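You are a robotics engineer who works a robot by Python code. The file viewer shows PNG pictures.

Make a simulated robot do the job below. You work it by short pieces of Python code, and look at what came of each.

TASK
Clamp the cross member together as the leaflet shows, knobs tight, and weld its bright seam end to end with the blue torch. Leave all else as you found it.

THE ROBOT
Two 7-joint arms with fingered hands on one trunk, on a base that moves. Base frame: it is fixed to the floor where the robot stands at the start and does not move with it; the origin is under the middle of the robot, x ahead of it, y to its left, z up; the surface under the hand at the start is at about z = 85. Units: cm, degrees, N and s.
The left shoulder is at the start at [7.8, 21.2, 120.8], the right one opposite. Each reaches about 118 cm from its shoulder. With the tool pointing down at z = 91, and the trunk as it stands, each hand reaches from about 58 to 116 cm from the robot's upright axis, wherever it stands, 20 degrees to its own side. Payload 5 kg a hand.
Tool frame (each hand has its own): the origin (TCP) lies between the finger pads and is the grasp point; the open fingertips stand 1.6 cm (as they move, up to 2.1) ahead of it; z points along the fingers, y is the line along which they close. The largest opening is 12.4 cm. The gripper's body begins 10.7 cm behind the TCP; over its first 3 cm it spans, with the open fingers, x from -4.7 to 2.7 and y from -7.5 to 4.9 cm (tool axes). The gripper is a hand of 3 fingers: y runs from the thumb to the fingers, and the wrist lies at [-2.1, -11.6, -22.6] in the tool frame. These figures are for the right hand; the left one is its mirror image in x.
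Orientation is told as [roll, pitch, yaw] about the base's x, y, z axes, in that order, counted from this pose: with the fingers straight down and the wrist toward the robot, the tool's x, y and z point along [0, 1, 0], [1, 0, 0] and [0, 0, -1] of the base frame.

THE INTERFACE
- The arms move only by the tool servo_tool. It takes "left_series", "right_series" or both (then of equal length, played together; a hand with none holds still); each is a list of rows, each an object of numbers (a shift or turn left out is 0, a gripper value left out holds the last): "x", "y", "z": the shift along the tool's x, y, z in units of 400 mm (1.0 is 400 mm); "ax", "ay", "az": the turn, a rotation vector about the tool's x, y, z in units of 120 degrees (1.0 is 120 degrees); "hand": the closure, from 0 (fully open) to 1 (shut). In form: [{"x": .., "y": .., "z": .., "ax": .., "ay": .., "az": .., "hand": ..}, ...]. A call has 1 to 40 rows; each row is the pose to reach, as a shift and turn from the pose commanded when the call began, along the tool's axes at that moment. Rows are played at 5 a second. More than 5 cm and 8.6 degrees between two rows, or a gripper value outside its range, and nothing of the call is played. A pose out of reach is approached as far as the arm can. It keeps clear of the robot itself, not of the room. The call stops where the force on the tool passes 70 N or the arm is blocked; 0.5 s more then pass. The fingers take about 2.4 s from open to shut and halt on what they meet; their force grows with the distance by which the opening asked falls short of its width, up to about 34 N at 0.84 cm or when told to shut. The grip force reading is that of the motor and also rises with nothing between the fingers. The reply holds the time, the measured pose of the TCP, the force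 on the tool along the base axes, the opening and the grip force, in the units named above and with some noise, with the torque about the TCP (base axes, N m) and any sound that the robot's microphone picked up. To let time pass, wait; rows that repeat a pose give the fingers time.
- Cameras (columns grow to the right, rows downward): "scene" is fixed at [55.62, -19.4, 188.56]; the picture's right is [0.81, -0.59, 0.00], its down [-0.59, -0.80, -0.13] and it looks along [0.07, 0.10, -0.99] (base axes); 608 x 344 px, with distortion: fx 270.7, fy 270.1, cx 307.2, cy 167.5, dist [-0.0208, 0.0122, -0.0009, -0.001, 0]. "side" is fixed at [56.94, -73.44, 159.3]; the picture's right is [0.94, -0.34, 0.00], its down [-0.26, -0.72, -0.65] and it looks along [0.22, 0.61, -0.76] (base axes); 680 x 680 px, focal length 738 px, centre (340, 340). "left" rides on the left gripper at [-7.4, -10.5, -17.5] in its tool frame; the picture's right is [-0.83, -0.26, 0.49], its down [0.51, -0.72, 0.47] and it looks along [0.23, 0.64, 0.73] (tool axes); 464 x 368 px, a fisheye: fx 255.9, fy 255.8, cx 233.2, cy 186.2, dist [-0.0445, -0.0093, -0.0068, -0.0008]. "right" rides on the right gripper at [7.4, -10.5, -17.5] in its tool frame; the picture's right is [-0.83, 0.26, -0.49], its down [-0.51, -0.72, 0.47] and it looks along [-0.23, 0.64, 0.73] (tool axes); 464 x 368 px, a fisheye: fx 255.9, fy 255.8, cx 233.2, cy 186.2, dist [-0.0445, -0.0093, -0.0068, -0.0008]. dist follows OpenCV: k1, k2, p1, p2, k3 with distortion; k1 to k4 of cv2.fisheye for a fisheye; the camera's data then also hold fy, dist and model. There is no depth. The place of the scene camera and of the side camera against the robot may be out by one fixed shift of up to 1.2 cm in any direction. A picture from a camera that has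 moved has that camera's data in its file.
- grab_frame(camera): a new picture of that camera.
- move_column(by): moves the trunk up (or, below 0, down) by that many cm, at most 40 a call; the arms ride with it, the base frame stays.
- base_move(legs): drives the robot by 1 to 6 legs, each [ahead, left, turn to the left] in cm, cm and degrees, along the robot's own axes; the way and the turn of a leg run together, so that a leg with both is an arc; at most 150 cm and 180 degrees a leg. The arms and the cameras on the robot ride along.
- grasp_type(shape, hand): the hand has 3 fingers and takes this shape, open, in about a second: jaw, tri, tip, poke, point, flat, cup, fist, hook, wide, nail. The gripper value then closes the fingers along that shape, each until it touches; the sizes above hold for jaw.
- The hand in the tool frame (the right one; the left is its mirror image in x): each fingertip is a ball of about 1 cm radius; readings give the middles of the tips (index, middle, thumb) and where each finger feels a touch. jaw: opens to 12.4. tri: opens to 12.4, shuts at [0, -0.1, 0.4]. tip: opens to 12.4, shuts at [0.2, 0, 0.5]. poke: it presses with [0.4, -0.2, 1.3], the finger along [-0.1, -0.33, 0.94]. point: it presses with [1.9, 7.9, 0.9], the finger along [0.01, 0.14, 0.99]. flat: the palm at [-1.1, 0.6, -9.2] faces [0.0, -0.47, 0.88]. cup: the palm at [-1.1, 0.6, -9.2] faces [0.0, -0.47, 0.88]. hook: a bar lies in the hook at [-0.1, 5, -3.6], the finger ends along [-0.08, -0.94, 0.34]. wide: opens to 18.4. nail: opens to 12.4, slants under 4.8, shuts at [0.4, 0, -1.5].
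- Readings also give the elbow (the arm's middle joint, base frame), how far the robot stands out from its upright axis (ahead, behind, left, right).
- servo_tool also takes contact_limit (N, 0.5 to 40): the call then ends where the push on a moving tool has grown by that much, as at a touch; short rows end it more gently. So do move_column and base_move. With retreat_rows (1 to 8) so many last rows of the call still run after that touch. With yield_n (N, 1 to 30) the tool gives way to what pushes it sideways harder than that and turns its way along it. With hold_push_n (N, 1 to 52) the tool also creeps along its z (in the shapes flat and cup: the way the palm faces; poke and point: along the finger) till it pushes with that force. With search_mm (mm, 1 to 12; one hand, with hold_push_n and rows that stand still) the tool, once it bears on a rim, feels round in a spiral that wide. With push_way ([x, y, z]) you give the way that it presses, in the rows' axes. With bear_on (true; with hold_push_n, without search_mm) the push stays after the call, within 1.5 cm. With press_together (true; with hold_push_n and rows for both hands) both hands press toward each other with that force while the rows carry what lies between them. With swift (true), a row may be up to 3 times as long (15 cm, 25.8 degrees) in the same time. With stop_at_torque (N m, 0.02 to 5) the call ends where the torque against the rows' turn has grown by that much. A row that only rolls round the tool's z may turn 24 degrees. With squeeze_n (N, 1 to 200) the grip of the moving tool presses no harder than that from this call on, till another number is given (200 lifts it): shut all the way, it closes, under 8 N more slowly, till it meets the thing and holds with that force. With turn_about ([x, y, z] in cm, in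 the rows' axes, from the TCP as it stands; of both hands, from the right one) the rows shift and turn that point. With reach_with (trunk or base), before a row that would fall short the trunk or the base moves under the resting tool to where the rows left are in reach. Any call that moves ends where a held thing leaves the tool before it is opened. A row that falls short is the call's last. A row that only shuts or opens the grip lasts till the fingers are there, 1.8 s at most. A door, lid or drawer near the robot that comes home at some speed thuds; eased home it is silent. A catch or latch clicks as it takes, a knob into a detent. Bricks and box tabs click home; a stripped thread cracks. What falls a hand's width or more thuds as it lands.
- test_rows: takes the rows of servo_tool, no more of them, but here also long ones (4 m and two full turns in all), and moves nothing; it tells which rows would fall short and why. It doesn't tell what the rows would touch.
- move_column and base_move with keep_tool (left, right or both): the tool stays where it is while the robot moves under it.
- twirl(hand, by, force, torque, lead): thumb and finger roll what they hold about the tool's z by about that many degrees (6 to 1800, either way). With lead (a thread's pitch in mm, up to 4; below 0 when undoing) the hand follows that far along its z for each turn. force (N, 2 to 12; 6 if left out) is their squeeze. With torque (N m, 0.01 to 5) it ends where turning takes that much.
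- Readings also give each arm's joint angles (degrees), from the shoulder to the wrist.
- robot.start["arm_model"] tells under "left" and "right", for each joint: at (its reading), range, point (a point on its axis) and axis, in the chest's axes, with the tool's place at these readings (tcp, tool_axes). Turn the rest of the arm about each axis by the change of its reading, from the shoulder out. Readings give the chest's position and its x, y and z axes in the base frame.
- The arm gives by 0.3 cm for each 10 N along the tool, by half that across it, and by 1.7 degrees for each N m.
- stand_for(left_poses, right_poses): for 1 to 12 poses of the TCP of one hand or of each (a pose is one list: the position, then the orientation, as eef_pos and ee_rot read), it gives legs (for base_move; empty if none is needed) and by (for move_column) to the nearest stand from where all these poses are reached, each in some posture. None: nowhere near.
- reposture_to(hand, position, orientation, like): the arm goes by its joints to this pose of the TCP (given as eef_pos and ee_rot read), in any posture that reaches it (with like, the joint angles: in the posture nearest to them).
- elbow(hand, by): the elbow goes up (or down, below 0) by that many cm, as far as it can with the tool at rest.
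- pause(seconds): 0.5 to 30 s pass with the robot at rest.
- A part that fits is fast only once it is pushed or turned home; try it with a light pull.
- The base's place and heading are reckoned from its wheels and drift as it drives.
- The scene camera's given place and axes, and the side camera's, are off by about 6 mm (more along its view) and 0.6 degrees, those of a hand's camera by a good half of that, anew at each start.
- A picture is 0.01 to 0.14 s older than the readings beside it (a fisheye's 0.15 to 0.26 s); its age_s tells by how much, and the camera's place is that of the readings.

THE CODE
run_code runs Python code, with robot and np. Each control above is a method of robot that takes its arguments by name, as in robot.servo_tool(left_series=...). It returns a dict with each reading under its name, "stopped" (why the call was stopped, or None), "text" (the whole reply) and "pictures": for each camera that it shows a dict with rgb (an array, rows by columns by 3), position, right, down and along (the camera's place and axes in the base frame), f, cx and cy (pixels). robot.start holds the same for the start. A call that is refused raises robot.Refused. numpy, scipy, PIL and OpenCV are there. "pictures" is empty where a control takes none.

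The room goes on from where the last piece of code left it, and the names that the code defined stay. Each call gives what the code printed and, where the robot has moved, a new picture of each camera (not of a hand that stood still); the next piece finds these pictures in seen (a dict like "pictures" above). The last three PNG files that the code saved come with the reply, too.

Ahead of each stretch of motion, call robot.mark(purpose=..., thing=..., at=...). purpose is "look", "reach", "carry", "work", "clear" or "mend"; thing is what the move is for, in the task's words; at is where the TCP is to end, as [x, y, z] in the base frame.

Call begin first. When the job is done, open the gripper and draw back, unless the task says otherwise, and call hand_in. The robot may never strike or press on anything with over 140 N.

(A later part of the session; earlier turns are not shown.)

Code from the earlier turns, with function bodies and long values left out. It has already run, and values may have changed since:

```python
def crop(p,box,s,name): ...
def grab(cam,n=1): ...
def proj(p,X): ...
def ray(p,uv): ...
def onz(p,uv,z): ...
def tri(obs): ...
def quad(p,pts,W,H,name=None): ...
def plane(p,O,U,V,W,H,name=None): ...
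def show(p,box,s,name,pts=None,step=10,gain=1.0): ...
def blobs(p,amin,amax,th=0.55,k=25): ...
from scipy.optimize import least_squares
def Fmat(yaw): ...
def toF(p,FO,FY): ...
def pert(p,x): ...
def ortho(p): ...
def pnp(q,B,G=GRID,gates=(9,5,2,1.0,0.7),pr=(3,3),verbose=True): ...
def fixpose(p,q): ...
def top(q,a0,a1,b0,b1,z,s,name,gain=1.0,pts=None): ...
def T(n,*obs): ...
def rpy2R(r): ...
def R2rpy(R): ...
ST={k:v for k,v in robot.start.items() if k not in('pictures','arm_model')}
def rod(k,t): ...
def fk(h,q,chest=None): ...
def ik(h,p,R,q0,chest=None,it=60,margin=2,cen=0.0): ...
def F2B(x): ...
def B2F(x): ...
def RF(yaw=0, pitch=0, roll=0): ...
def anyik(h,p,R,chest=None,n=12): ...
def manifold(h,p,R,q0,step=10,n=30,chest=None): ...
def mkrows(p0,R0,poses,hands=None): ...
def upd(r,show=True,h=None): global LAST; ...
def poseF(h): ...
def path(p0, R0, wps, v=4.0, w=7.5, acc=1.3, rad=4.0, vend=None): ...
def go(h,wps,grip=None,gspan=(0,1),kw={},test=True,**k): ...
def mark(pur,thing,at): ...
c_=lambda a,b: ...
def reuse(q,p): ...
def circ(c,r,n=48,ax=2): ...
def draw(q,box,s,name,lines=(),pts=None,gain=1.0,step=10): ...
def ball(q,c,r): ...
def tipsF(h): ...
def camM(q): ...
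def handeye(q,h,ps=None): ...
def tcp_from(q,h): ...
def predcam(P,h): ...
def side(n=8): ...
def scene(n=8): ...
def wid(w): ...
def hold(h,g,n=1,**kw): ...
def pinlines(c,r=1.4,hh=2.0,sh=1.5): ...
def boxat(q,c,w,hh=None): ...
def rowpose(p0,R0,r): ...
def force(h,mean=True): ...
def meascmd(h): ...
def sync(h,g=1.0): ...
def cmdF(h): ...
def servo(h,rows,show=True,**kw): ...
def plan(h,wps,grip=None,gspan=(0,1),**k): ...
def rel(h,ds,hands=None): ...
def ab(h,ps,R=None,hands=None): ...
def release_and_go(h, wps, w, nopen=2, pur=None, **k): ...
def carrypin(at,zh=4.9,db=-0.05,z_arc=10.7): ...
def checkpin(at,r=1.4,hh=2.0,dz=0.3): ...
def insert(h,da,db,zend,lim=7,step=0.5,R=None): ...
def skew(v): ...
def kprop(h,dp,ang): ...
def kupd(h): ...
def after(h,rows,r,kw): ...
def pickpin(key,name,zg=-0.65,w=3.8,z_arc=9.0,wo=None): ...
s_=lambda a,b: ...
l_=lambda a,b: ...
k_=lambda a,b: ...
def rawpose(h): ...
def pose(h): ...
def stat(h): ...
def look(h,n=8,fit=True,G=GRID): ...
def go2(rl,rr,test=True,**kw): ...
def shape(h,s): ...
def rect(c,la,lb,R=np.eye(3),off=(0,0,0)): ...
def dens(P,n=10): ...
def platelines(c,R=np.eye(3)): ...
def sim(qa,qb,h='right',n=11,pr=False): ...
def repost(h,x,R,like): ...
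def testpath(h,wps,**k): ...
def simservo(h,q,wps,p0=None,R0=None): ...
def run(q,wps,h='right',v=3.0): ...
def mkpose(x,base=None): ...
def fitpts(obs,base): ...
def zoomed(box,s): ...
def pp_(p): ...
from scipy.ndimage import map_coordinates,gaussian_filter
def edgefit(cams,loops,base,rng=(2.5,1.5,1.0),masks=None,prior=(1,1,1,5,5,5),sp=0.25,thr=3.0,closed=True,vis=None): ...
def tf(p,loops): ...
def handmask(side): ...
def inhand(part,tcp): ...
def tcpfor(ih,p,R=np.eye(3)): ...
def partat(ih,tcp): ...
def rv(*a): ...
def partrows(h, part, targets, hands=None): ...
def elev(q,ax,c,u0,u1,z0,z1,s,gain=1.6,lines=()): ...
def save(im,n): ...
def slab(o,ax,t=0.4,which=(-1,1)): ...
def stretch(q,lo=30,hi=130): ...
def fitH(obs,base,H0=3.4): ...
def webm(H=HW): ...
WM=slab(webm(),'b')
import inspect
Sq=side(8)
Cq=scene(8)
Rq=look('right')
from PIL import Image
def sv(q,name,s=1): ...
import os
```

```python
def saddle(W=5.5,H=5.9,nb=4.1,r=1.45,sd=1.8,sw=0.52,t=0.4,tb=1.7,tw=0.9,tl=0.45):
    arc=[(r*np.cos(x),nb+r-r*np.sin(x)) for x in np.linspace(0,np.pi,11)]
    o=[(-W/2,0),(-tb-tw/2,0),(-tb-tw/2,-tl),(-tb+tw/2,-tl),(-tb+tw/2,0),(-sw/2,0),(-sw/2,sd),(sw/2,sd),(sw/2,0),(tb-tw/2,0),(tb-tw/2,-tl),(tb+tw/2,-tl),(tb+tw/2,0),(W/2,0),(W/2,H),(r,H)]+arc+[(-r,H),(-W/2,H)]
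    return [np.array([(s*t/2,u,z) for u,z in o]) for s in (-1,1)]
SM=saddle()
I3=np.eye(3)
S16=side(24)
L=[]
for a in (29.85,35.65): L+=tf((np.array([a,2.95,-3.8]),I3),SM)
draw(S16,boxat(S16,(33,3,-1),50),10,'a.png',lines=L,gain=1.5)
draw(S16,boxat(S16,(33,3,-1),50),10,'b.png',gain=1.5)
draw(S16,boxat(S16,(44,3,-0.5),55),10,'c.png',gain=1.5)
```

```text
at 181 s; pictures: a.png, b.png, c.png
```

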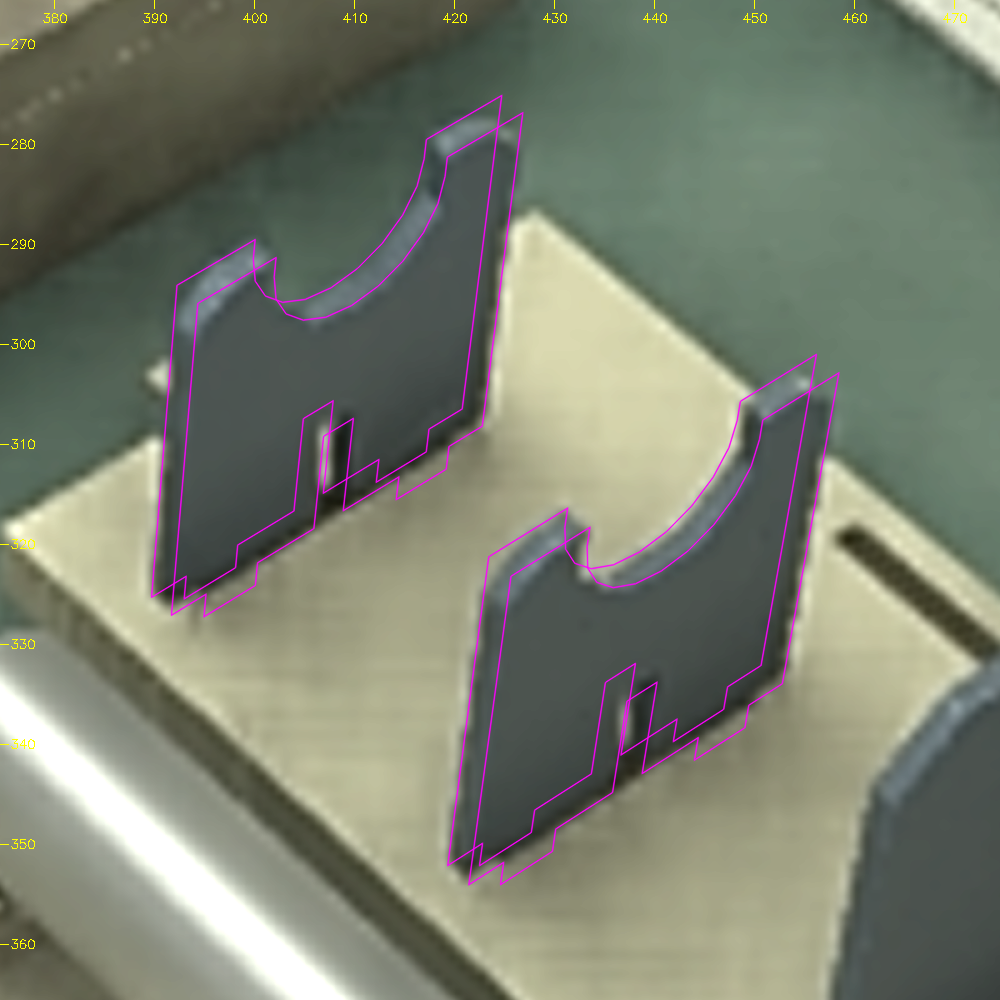

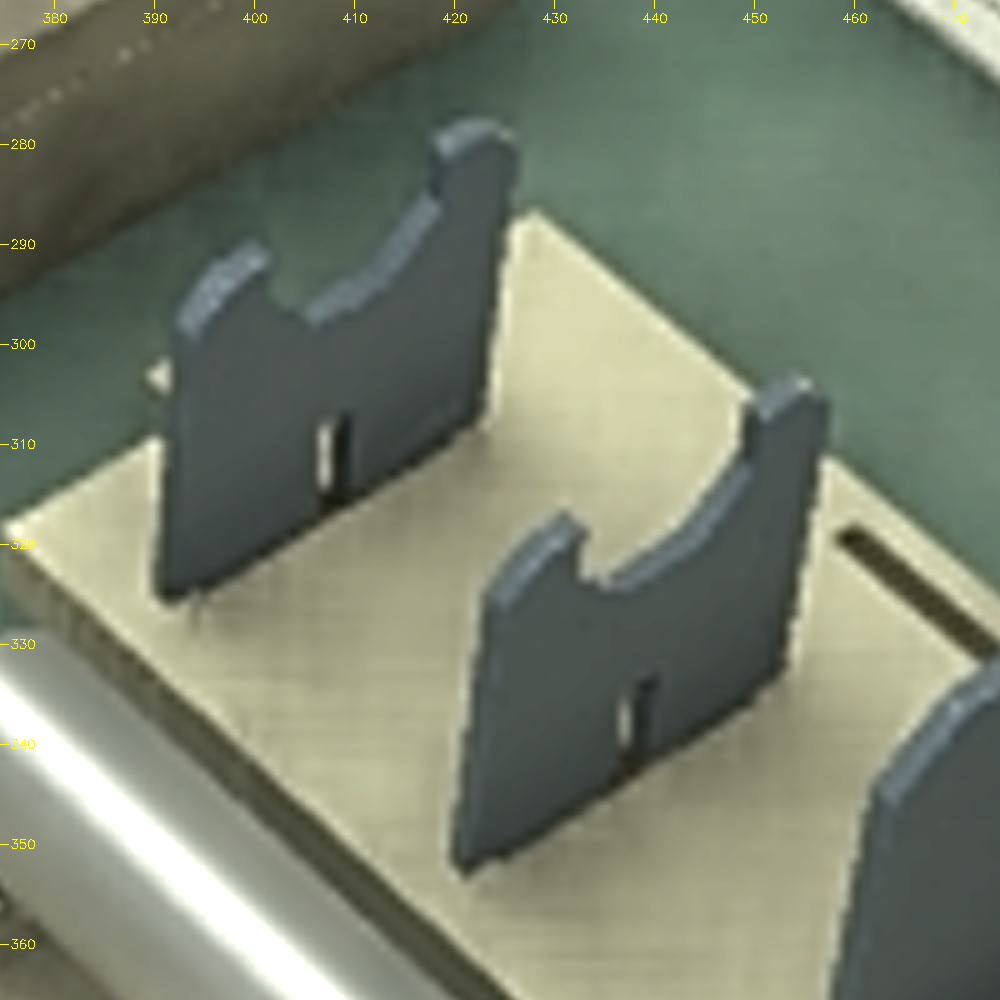

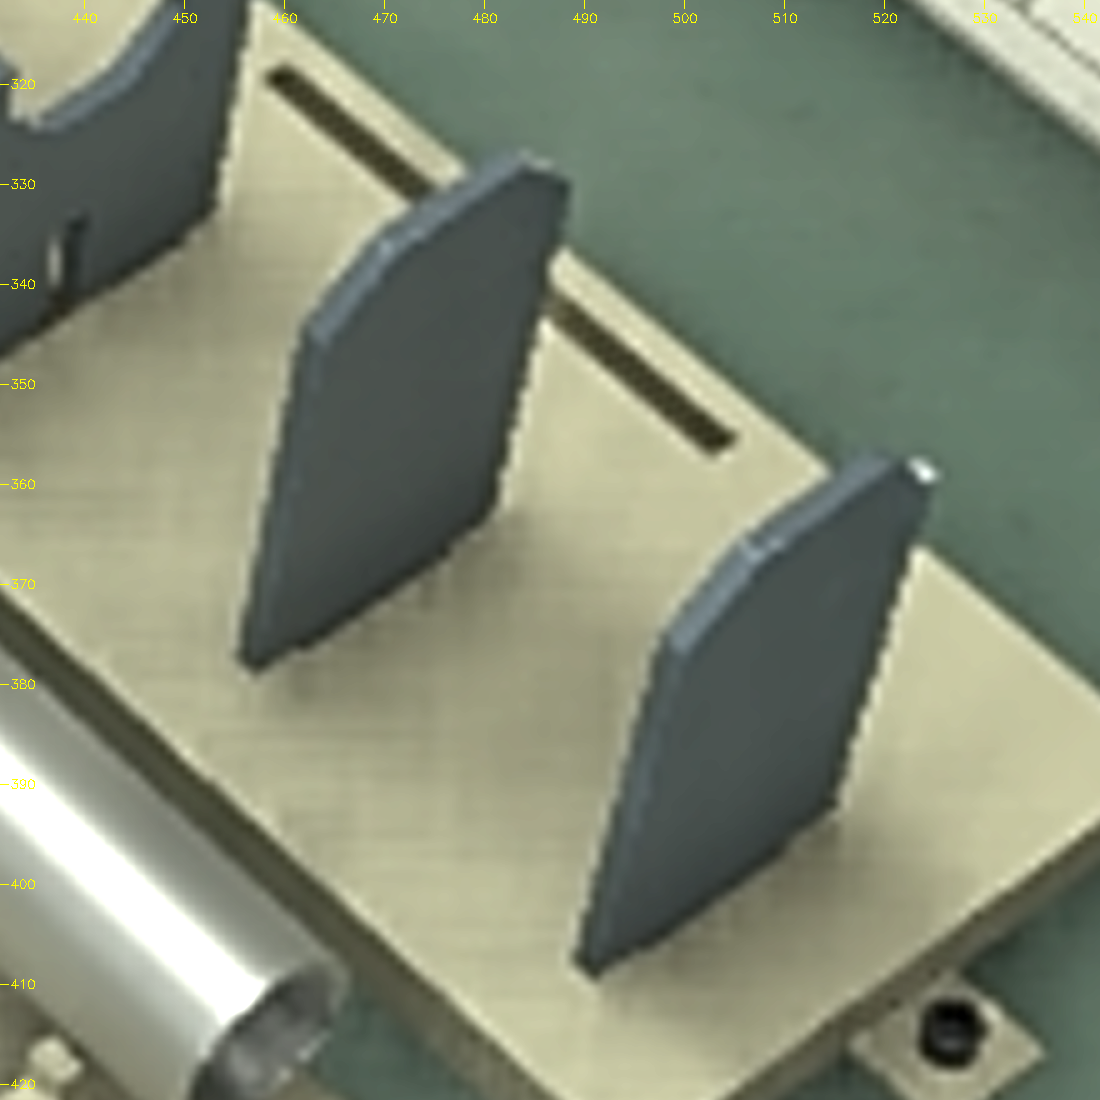

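```python
h='right'
mark('clear','web',(0,0.2,10))
hold(h,wid(2.5),2)
mark('reach','saddle',(29.85,2.95,6.5))
r=go(h,[((0,0.25,11.5),RF(0,-1,0)),((24,2.5,11.5),RF(0)),((29.85,2.95,6.5),RF(0))],grip=wid(9),gspan=(0.1,1))
shape(h,'tip')
print(tipsF(h),poseF(h))
Rq=look(h); Sq=side(); Lp=look('left')
sv(Rq,'a.png',2)
L=tf((np.array([0,0.03,2.6]),I3),WM)
draw(Sq,boxat(Sq,(0,0,3),90,70),6,'b.png',lines=L,gain=1.3)
draw(Lp,boxat(Lp,(0,0,3),70,60),7,'c.png',lines=L,gain=1.3)
```

```text
| left_mean force: [0.02, -0.07, 0.13] | right_mean force: [0.27, -0.46, 0.63] | right joints allow a turn about the tool's z of: [120.0, -210.0]
right t=182.9 F[-0.2   0.12  4.94] rpy[ 0.  -2.  -1.9] force(F)[0.52 0.12 0.63] tq[ 0.03 -0.02  0.01] w=2.5 g=0.1 q=[111, 22, -84, 102, 48, -77, 66] elbF[ 38. -36.  24.]
  | right joints allow a turn about the tool's z of: [170.0, -130.0]
right t=186.0 F[29.97  3.2   6.56] rpy[-0.1  0.1  0.2] force(F)[ 0.6   0.23 -0.4 ] tq[ 0.   -0.02 -0.01] w=8.24 g=0.0 q=[111, 42, -79, 90, 64, -64, 33] elbF[ 51. -48.  25.]
right t=187.0 F[29.96  3.18  6.6 ] rpy[-0.1  0.1 -0.1] force(F)[ 0.44  0.38 -0.8 ] tq[0.03 0.02 0.  ] w=11.01 g=0.1 q=[111, 42, -79, 90, 64, -64, 33] elbF[ 51. -48.  25.]
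[[0.02, 7.13, 0.29], [-1.33, -0.43, -5.22], [0.0, -7.21, 0.23]]
[[29.96 10.31  6.3 ]
 [31.28  2.76 11.82]
 [29.95 -4.03  6.38]] (array([29.96,  3.18,  6.6 ]), array([[-1.,  0.,  0.],
       [ 0.,  1., -0.],
       [-0., -0., -1.]]))
n 17 rms 0.08 x [ 0.1   0.18  0.11 -0.39 -0.22  0.34]
vision TCP [30.07  3.29  6.67] minus reading [0.11 0.11 0.07] rot [-0.39 -0.22  0.34]
n 26 rms 0.08 x [-0.2   0.1  -0.01  0.09 -0.04 -0.2 ]
vision TCP [-29.05  -3.01  10.01] minus reading [-0.14  0.11  0.01] rot [ 0.09 -0.04 -0.2 ]
at 196 s; pictures: scene, right, side, a.png, b.png, c.png
```

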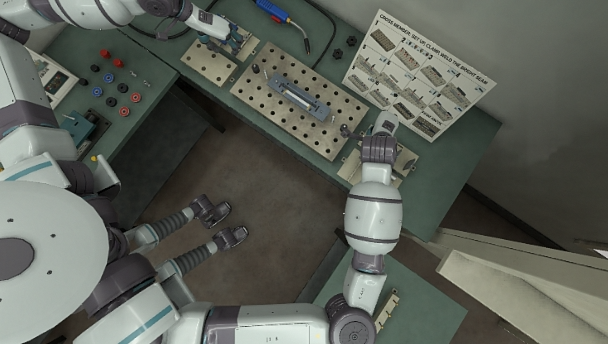

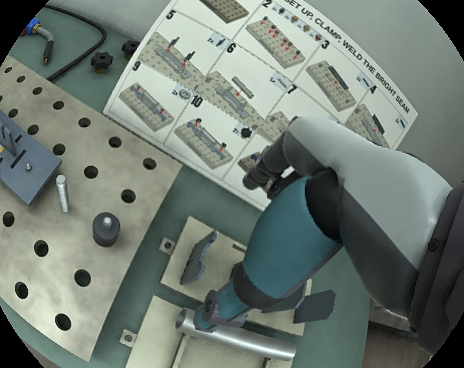

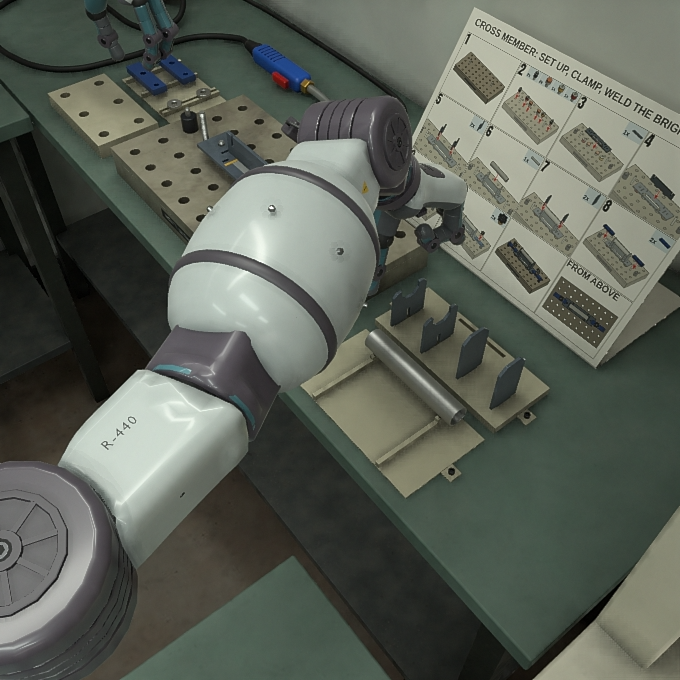

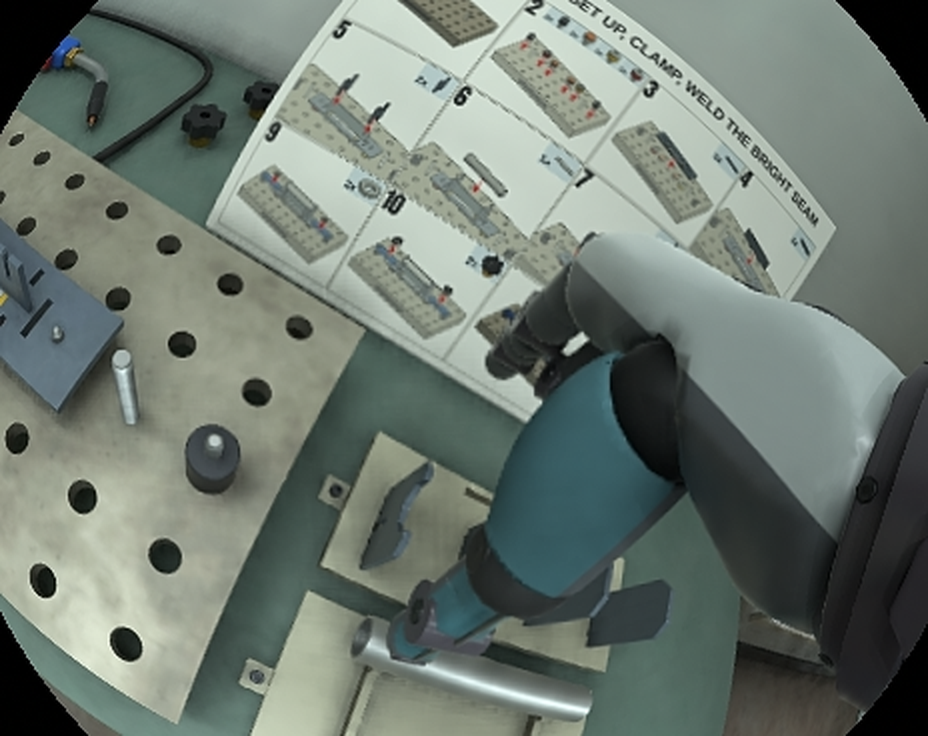

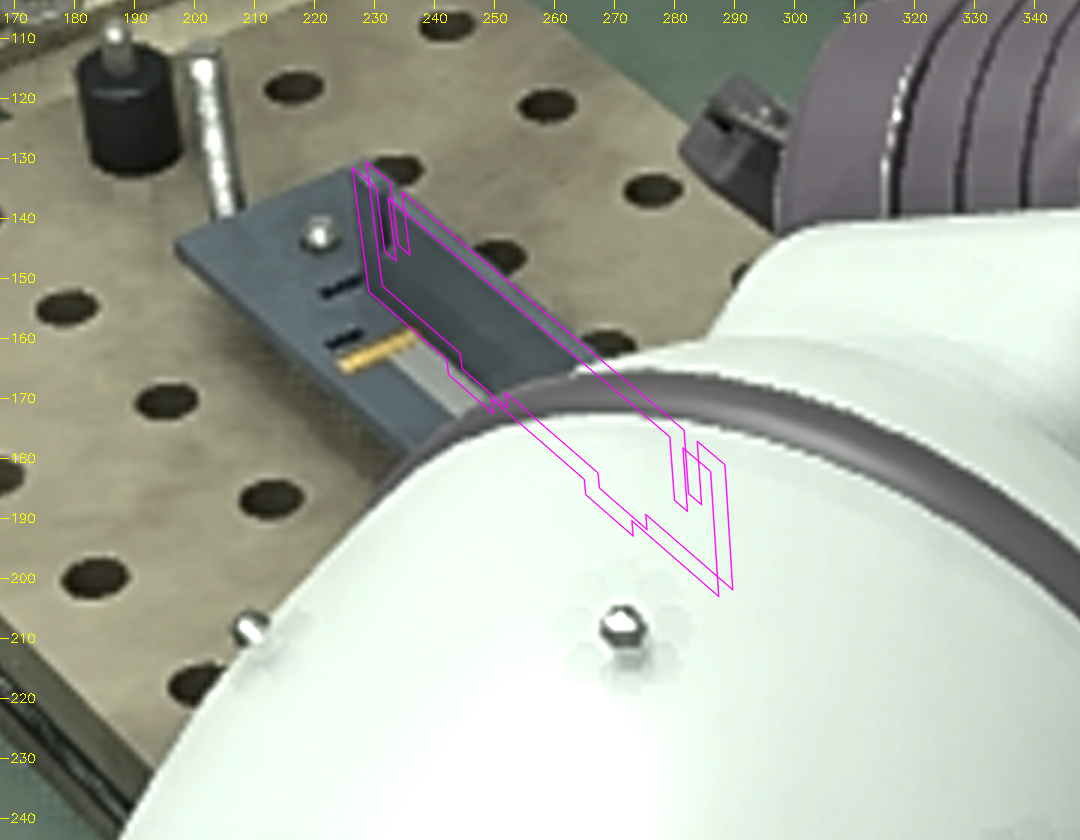

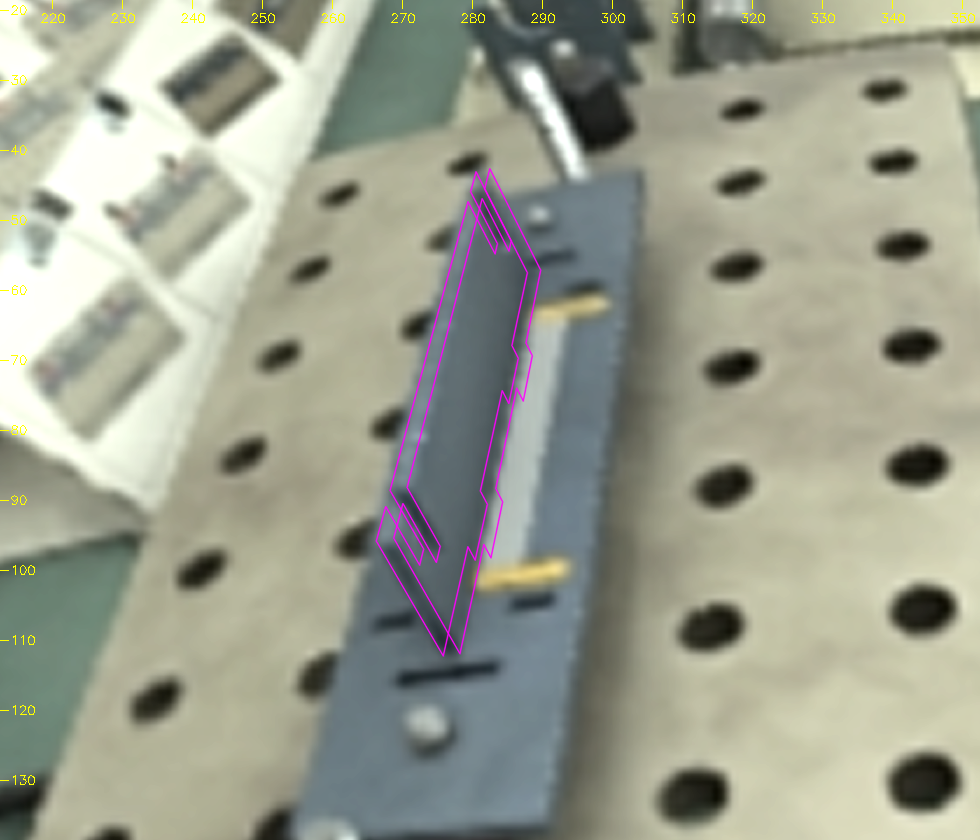

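```python
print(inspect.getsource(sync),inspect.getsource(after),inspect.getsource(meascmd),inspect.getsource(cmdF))
def saddle(W=5.5,H=5.9,nb=4.1,r=1.45,sd=1.8,sw=0.52,t=0.4,tb=1.7,tw=0.9,tl=0.45,ch=0.35,tabs=True):
    k=r*np.tan(np.pi/8)
    notch=[(r,H),(r,nb+r-k),(k,nb),(-k,nb),(-r,nb+r-k),(-r,H)]
    t1=[(-tb-tw/2,0),(-tb-tw/2,-tl),(-tb+tw/2,-tl),(-tb+tw/2,0)] if tabs else []
    t2=[(-u,z) for u,z in t1[::-1]]
    o=[(-W/2,0)]+t1+[(-sw/2,0),(-sw/2,sd),(sw/2,sd),(sw/2,0)]+t2+[(W/2,0),(W/2,H-ch),(W/2-ch,H)]+notch+[(-W/2+ch,H),(-W/2,H-ch)]
    return [np.array([(s*t/2,u,z) for u,z in o]) for s in (-1,1)]
SM=saddle(); SM0=saddle(tabs=False)
def silh(cam,pose,M):
    # segments of a slab that are silhouette or visible edges from this camera
    c=(np.array(cam['position'])-pose[0])@pose[1]; A,B=M; nrm=(B[0]-A[0]); nrm=nrm/np.linalg.norm(nrm)
    near,far=(B,A) if (c-B[0])@nrm>0 else (A,B)
    n=len(A); area=sum(np.cross(A[i]-A[0],A[(i+1)%n]-A[0]) for i in range(n)); area/=np.linalg.norm(area); S=[]
    for i in range(n):
        d=A[(i+1)%n]-A[i]; out=np.cross(d,area)
        l=far if (c-A[i])@out>0 else near
        S.append(np.array([l[i],l[(i+1)%n]]))
    return S
def fitslab(cams,M,base,masks=None,prior=(1,1,1,5,5,5),rng=(2.5,1.5,1.0),thr=3.0,sp=0.2,keep=None):
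    cur=base; x=np.zeros(6); G=[gaussian_filter(np.sqrt(c['rgb'].astype(float)*128),(.5,.5,0)) for c in cams]
    for r in rng:
        data=[]
        for ci,(c,g) in enumerate(zip(cams,G)):
            X=[];Tn=[]
            for a,b in (silh(c,cur,M) if not callable(M) else M(c,cur)):
                d=np.linalg.norm(b-a); k=max(1,int(d/sp))
                for j in range(k): X.append(a+(b-a)*(j+.5)/k); Tn.append((b-a)/d)
            X=np.array(X);Tn=np.array(Tn)
            W=cur[0]+X@cur[1].T; uv=proj(c,W); t=proj(c,W+.05*Tn@cur[1].T)-uv; t/=np.linalg.norm(t,axis=1,keepdims=True); nr=np.c_[-t[:,1],t[:,0]]
            ok=(uv[:,0]>3)&(uv[:,1]>3)&(uv[:,0]<g.shape[1]-4)&(uv[:,1]<g.shape[0]-4)
            if masks and masks[ci] is not None: ok&=masks[ci](uv,X)
            if keep is not None: ok&=keep(X)
            ss=np.arange(-r-.5,r+.51,.1); P=uv[:,None]+ss[None,:,None]*nr[:,None]
            I=np.stack([map_coordinates(g[...,k],[P[...,1],P[...,0]],order=3,mode='nearest') for k in range(3)],-1)
            gr=np.linalg.norm(I[:,10:]-I[:,:-10],axis=2); j=gr.argmax(1); m=gr.max(1); d=ss[5:-5][j]
            ok&=(m>thr)&(j>0)&(j<gr.shape[1]-1)
            data.append((c,X[ok],nr[ok],uv[ok]+d[ok,None]*nr[ok],np.minimum(m[ok]/10,1)))
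        def f(x):
            p,R=mkpose(x,base)
            return np.concatenate([((proj(c,p+Xo@R.T)-tg)*n).sum(1)*w/0.3 for c,Xo,n,tg,w in data if len(Xo)]+[x/np.array(prior)])
        sl=least_squares(f,x,loss='cauchy'); x=sl.x; cur=mkpose(x,base)
    print('edges',[len(d[1]) for d in data],'med',round(np.median(np.abs(sl.fun[:-6]))*.3,2),'->',pp_(cur))
    return cur
def dr(q,pose,M,w,s,name,c=None,gain=1.3,extra=[]):
    c=pose[0]+pose[1]@np.mean(np.vstack(M),0) if c is None else c
    return draw(q,boxat(q,c,w),s,name,lines=tf(pose,silh(q,pose,M))+extra,gain=gain)
b0=(np.array([29.85,2.95,-3.8]),I3)
S1=fitslab([Rq,Sq],SM0,b0,prior=(1,1,.3,1,3,2))
S1r=fitslab([Rq],SM0,b0,prior=(1,1,.02,1,3,2))
S1s=fitslab([Sq],SM0,b0,prior=(1,1,.02,1,1,1))
S2=fitslab([Sq],SM0,(np.array([35.65,2.95,-3.8]),I3),prior=(1,1,.02,1,1,1))
dr(Rq,S1,SM0,40,11,'a.png'); dr(Sq,S1,SM0,40,11,'b.png'); print(cmdF(h))
```

```text
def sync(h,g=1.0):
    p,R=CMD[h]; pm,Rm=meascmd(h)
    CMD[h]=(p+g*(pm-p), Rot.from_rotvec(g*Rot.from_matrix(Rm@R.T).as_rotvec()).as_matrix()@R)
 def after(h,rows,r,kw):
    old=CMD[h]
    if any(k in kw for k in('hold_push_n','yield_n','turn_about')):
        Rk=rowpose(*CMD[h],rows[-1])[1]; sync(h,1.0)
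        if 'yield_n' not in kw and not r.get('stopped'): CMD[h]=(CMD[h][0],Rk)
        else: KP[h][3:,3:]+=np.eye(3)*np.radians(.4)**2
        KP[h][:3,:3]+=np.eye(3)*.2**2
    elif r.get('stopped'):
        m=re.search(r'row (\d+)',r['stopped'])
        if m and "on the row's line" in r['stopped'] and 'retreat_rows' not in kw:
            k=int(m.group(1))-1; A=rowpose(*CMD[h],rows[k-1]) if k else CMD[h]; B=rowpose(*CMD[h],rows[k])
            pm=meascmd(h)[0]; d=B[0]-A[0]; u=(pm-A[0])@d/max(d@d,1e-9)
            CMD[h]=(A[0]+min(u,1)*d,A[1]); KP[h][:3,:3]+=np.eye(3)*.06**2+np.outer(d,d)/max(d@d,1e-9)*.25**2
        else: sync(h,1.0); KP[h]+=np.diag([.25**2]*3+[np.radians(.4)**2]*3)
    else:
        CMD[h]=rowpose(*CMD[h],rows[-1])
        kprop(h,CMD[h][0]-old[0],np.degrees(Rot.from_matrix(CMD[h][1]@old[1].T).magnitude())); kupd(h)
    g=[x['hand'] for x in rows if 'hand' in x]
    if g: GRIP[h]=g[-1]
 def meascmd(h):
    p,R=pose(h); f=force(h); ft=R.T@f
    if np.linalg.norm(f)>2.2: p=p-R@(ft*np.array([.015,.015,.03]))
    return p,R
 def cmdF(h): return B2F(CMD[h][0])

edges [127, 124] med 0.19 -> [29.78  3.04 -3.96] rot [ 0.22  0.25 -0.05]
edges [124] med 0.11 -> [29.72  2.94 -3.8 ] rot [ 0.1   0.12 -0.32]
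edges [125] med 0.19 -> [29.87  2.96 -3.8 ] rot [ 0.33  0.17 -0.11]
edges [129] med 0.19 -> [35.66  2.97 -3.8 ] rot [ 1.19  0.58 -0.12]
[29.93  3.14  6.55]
at 196 s; pictures: a.png, b.png
```

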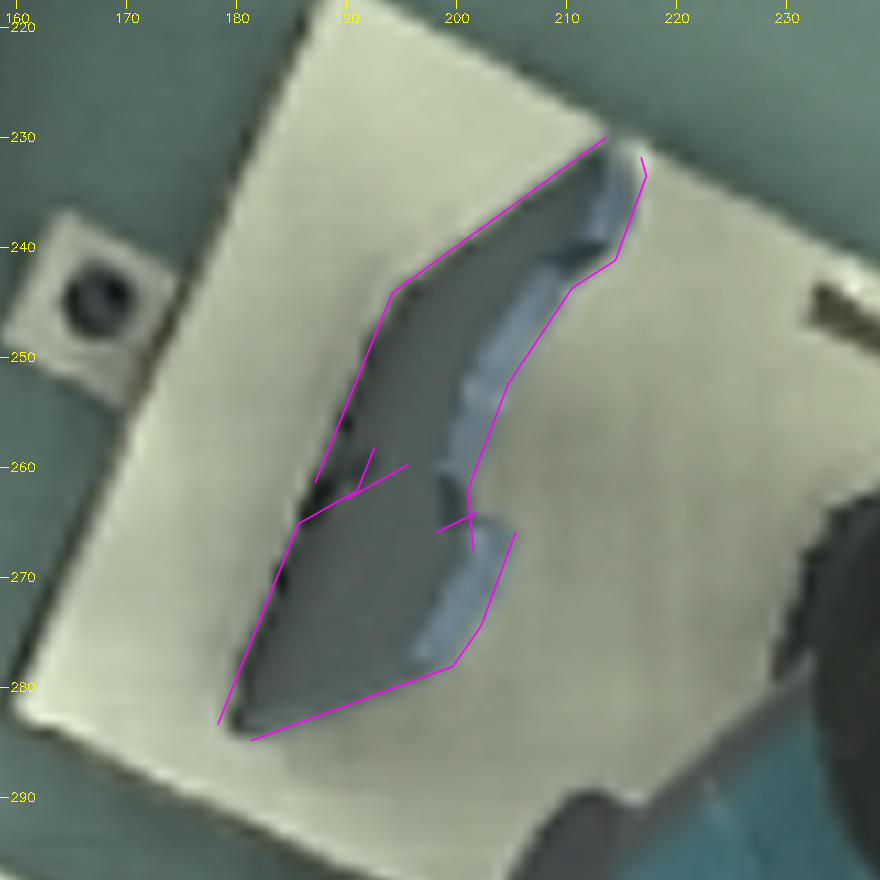

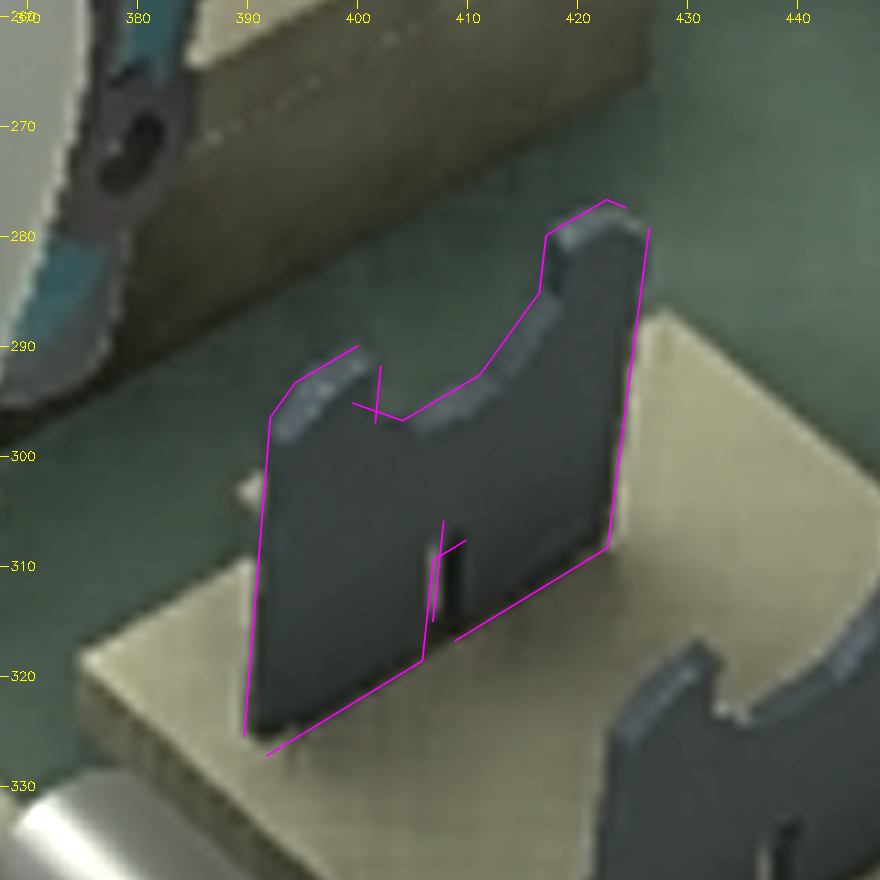

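```python
SM=saddle(W=5.4,H=5.75,nb=4.0); SM0=saddle(W=5.4,H=5.75,nb=4.0,tabs=False)
mark('reach','saddle',(29.7,2.9,1.0))
r=go(h,[((29.7,2.88,1.0),RF(0))],grip=wid(7.0),gspan=(0,0.8),v=1.2,acc=0.6)
print(ST['right_fingertips']); print(tipsF(h))
Rq=look(h); Sq=side()
S1=fitslab([Rq,Sq],SM0,(np.array([29.78,3.0,-3.9]),I3),prior=(1,1,.3,1,3,2),masks=[handmask('right'),None])
tp=tcp_from(Rq,h); tt=[tp[0]+tp[1]@np.array(t) for t in ST['right_fingertips']]; print(np.array(tt))
dr(Rq,S1,SM0,60,8,'a.png',extra=[ball(Rq,t,1.0) for t in (tt[0],tt[2])]); dr(Sq,S1,SM0,45,10,'b.png',extra=[ball(Sq,t,1.0) for t in (tt[0],tt[2])]);
```

```text
| right joints allow a turn about the tool's z of: [160.0, -140.0]
right t=198.9 F[29.8   2.74  1.13] rpy[-0.1  0.1 -0.1] force(F)[-0.44 -0.7  -0.1 ] tq[ 0.01 -0.   -0.01] w=7.32 g=3.9 q=[107, 42, -80, 91, 61, -60, 35] elbF[ 51. -49.  23.]
[[0.0, 4.49, 0.6], [-1.3, -0.43, -5.63], [-0.04, -4.59, 0.45]]
[[29.81  7.23  0.52]
 [31.09  2.32  6.76]
 [29.83 -1.85  0.69]]
n 12 rms 0.09 x [ 0.04  0.06  0.1  -0.39 -0.24  0.31]
vision TCP [29.86  2.73  1.19] minus reading [ 0.06 -0.01  0.06] rot [-0.39 -0.24  0.31]
edges [69, 121] med 0.21 -> [29.78  3.08 -3.92] rot [ 0.23 -0.42 -0.92]
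[[29.84  7.21  0.55]
 [31.12  2.35  6.83]
 [29.92 -1.86  0.78]]
at 199 s; pictures: scene, right, side, a.png, b.png
```

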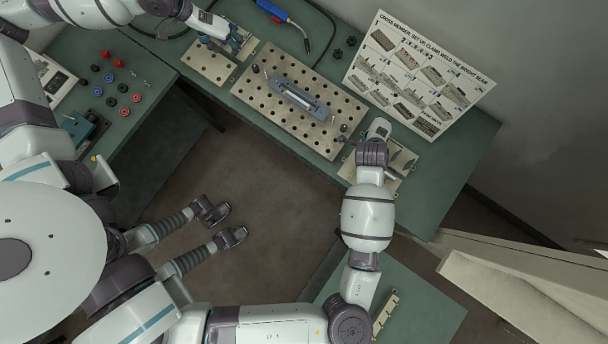

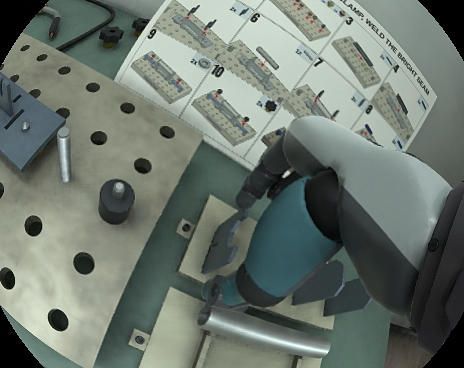

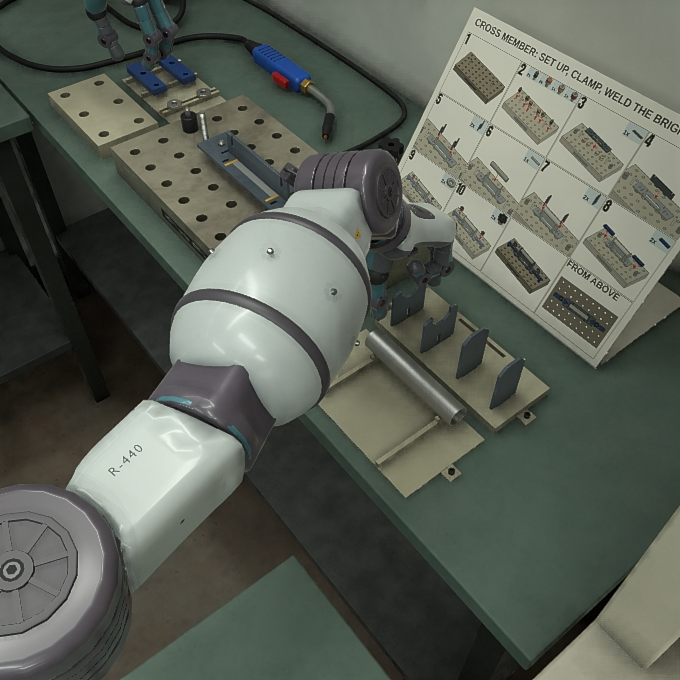

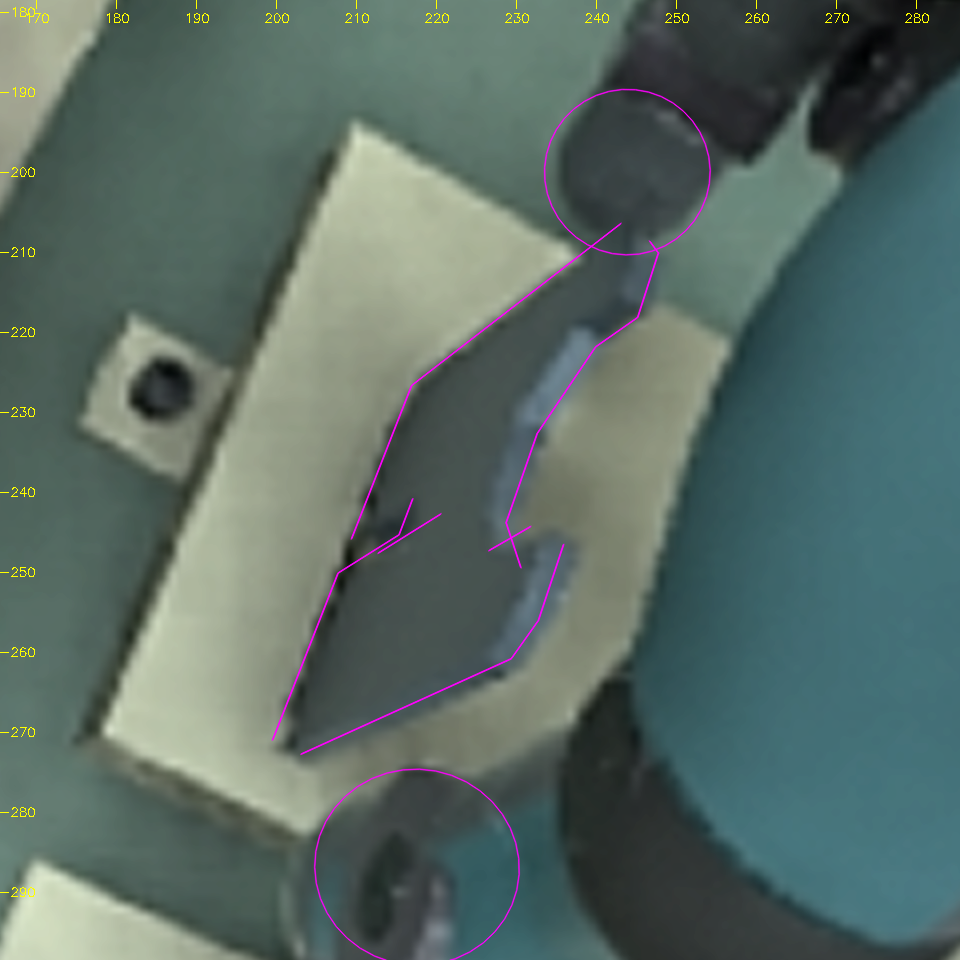

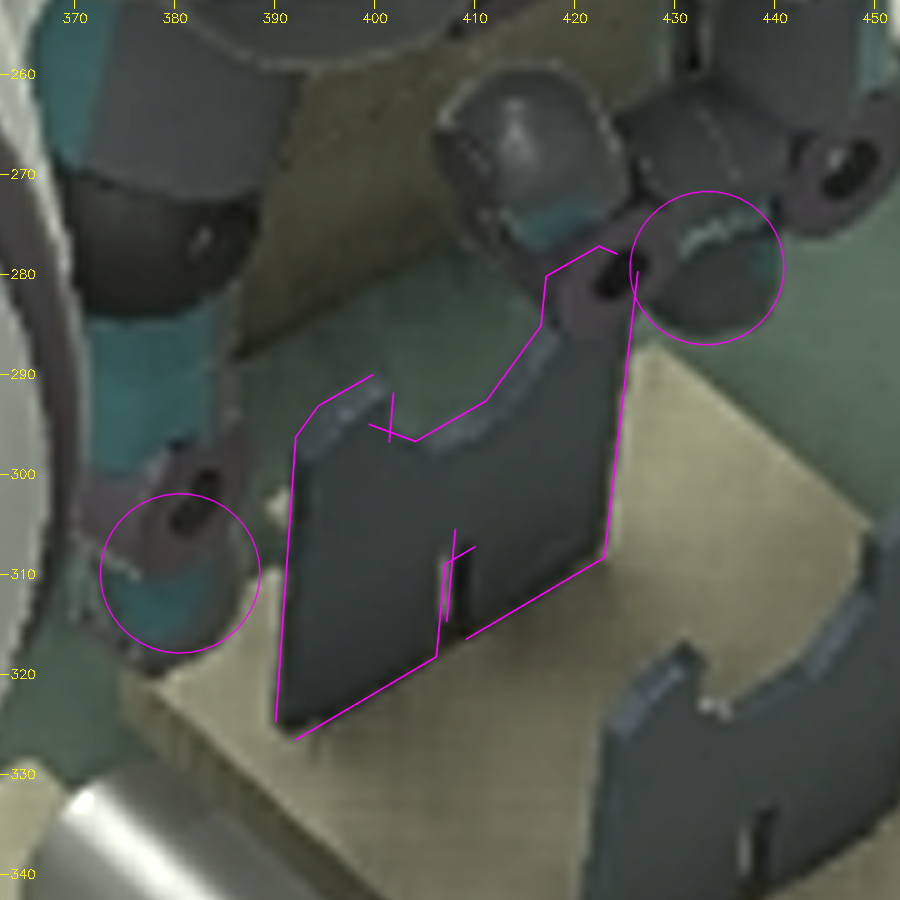

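```python
r=servo(h,rel(h,[(-0.03,0.28,0),(-0.03,0.28,0),(-0.03,0.28,0)],[wid(6.3),wid(5.0),1.0])+[dict(rel(h,[(-0.03,0.28,0)],[1.0])[0])],squeeze_n=18)
print(r['text'])
print(ST['right_fingertips'])
```

```text
| left_mean force: [0.1, 0.1, 0.33] | right_mean force: [-0.07, 0.07, -0.05] | right_touch: [[-0.04, 2.82, 0.54], -, [0.02, -2.83, 0.31]] | right joints allow a turn about the tool's z of: [160.0, -140.0]
right t=200.8 F[29.78  2.92  1.14] rpy[-0.1  0.1 -0.1] force(F)[-0.09 -0.05 -0.05] tq[-0.07  0.    0.  ] w=5.08 g=17.9 q=[107, 42, -80, 90, 61, -60, 34] elbF[ 50. -49.  23.]
clock: 200.8
left_eef_pos: [63.96, 39.03, 100.0]
left_ee_rot: [-0.4, 0.3, -36.8]
left_wrist_force: [1.0, -0.1, -0.6]
left_mean force: [0.1, 0.1, 0.33]
left_ft_torque: [-0.01, 0.02, 0.01]
left_gripper_width: 4.0
left_grasp_force: 0.2
left_shape: tri
left_fingertips: [[-1.2, 2.96, 0.44], [1.16, 2.87, 0.5], [0.03, -2.99, 0.31]]
left_joint angles: [131.4, 83.2, -100.3, 115.4, 95.8, -54.2, -6.0]
left_elbow: [16.76, 68.34, 121.77]
right_eef_pos: [87.97, -14.89, 91.14]
right_ee_rot: [-0.1, 0.1, 17.8]
right_wrist_force: [0.0, 0.0, 0.6]
right_mean force: [-0.07, 0.07, -0.05]
right_ft_torque: [-0.02, 0.07, 0.0]
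right_gripper_width: 5.08
right_grasp_force: 17.9
right_shape: tip
right_fingertips: [[0.04, 3.48, 0.52], [-1.19, -0.57, -6.89], [-0.05, -3.57, 0.28]]
right_touch: [[-0.04, 2.82, 0.54], -, [0.02, -2.83, 0.31]]
right_joint angles: [107.0, 41.8, -79.9, 90.1, 60.6, -60.1, 34.5]
right_elbow: [45.14, -50.42, 112.75]
right joints allow a turn about the tool's z of: [160.0, -140.0]
trunk travel left (down, up): [-40.0, 16.3]
robot x, y, heading: [0.26, -0.07, -0.3]
stands out: [94.2, 27.0, 76.3, 59.2]
chest position: [6.06, 0.01, 121.7]
chest axes: [[0.8696, 0.0, -0.4938], [0.0, 1.0, 0.0], [0.4938, 0.0, 0.8696]]
[[0.04, 3.48, 0.52], [-1.19, -0.57, -6.89], [-0.05, -3.57, 0.28]]
at 201 s; pictures: scene, right, side
```

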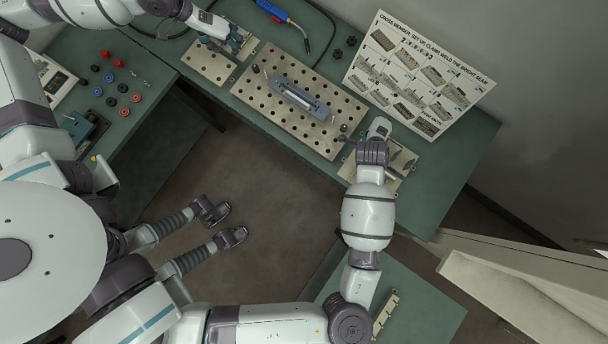

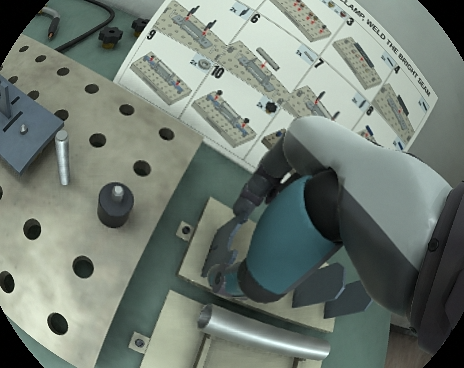

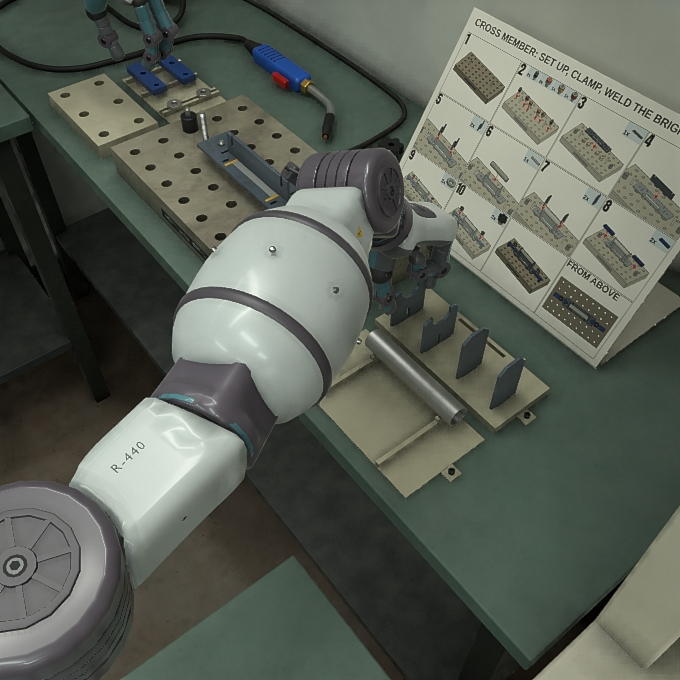

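```python
p=cmdF(h); 
mark('carry','saddle',(-6.2,0,7.6))
rows=rel(h,[(0,0,0.4),(0,0,1.1)])
r=servo(h,rows,contact_limit=10)
print(r['stopped'])
if not r['stopped']:
    r=go(h,[((p[0],p[1],13.8),RF(0)),((-6.25,-0.1,13.8),RF(0)),((-6.25,-0.1,12.1),RF(0))],rad=4.0)
    print(ST['right_touch'])
    Rq=look(h); Sq=side(); Lp=look('left')
    tp=tcp_from(Rq,h); b0=(tp[0]-[0,0,5.05],I3)
    SP=fitslab([Rq,Sq,Lp],SM,b0,prior=(.3,.3,.3,3,5,2),masks=[handmask('right'),None,None])
    dr(Rq,SP,SM,50,9,'a.png'); dr(Sq,SP,SM,45,10,'b.png'); dr(Lp,SP,SM,45,10,'c.png')
```

```text
| right_touch: [[0.02, 2.79, 0.52], -, [-0.01, -2.78, 0.28]] | right joints allow a turn about the tool's z of: [160.0, -140.0]
right t=201.6 F[29.7   3.1   2.13] rpy[-0.2  0.1  0.1] force(F)[-0.16  0.16 -1.  ] tq[-0.02  0.01  0.  ] w=5.07 g=18.3 q=[108, 42, -79, 90, 61, -61, 34] elbF[ 51. -49.  23.]
None
  | right_touch: [[0.05, 2.8, 0.44], -, [0.09, -2.81, 0.34]] | right joints allow a turn about the tool's z of: [130.0, -200.0]
right t=205.1 F[-6.16 -0.12 12.15] rpy[-0.1 -0.2  0. ] force(F)[ 0.6   0.23 -0.8 ] tq[0.   0.04 0.  ] w=5.07 g=17.8 q=[117, 15, -82, 99, 55, -82, 66] elbF[ 34. -33.  29.]
[[0.05, 2.8, 0.44], None, [0.09, -2.81, 0.34]]
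n 25 rms 0.09 x [-0.09  0.09  0.19 -0.12 -0.24  0.12]
vision TCP [-6.19 -0.05 12.35] minus reading [-0.04  0.07  0.2 ] rot [-0.12 -0.24  0.12]
n 22 rms 0.08 x [-0.15  0.11 -0.    0.06 -0.01 -0.22]
vision TCP [-28.99  -2.99  10.01] minus reading [-0.1   0.12  0.01] rot [ 0.06 -0.01 -0.22]
edges [62, 126, 117] med 0.23 -> [-6.14  0.03  7.31] rot [ 0.39 -0.65 -1.49]
at 205 s; pictures: scene, right, side, a.png, b.png, c.png
```

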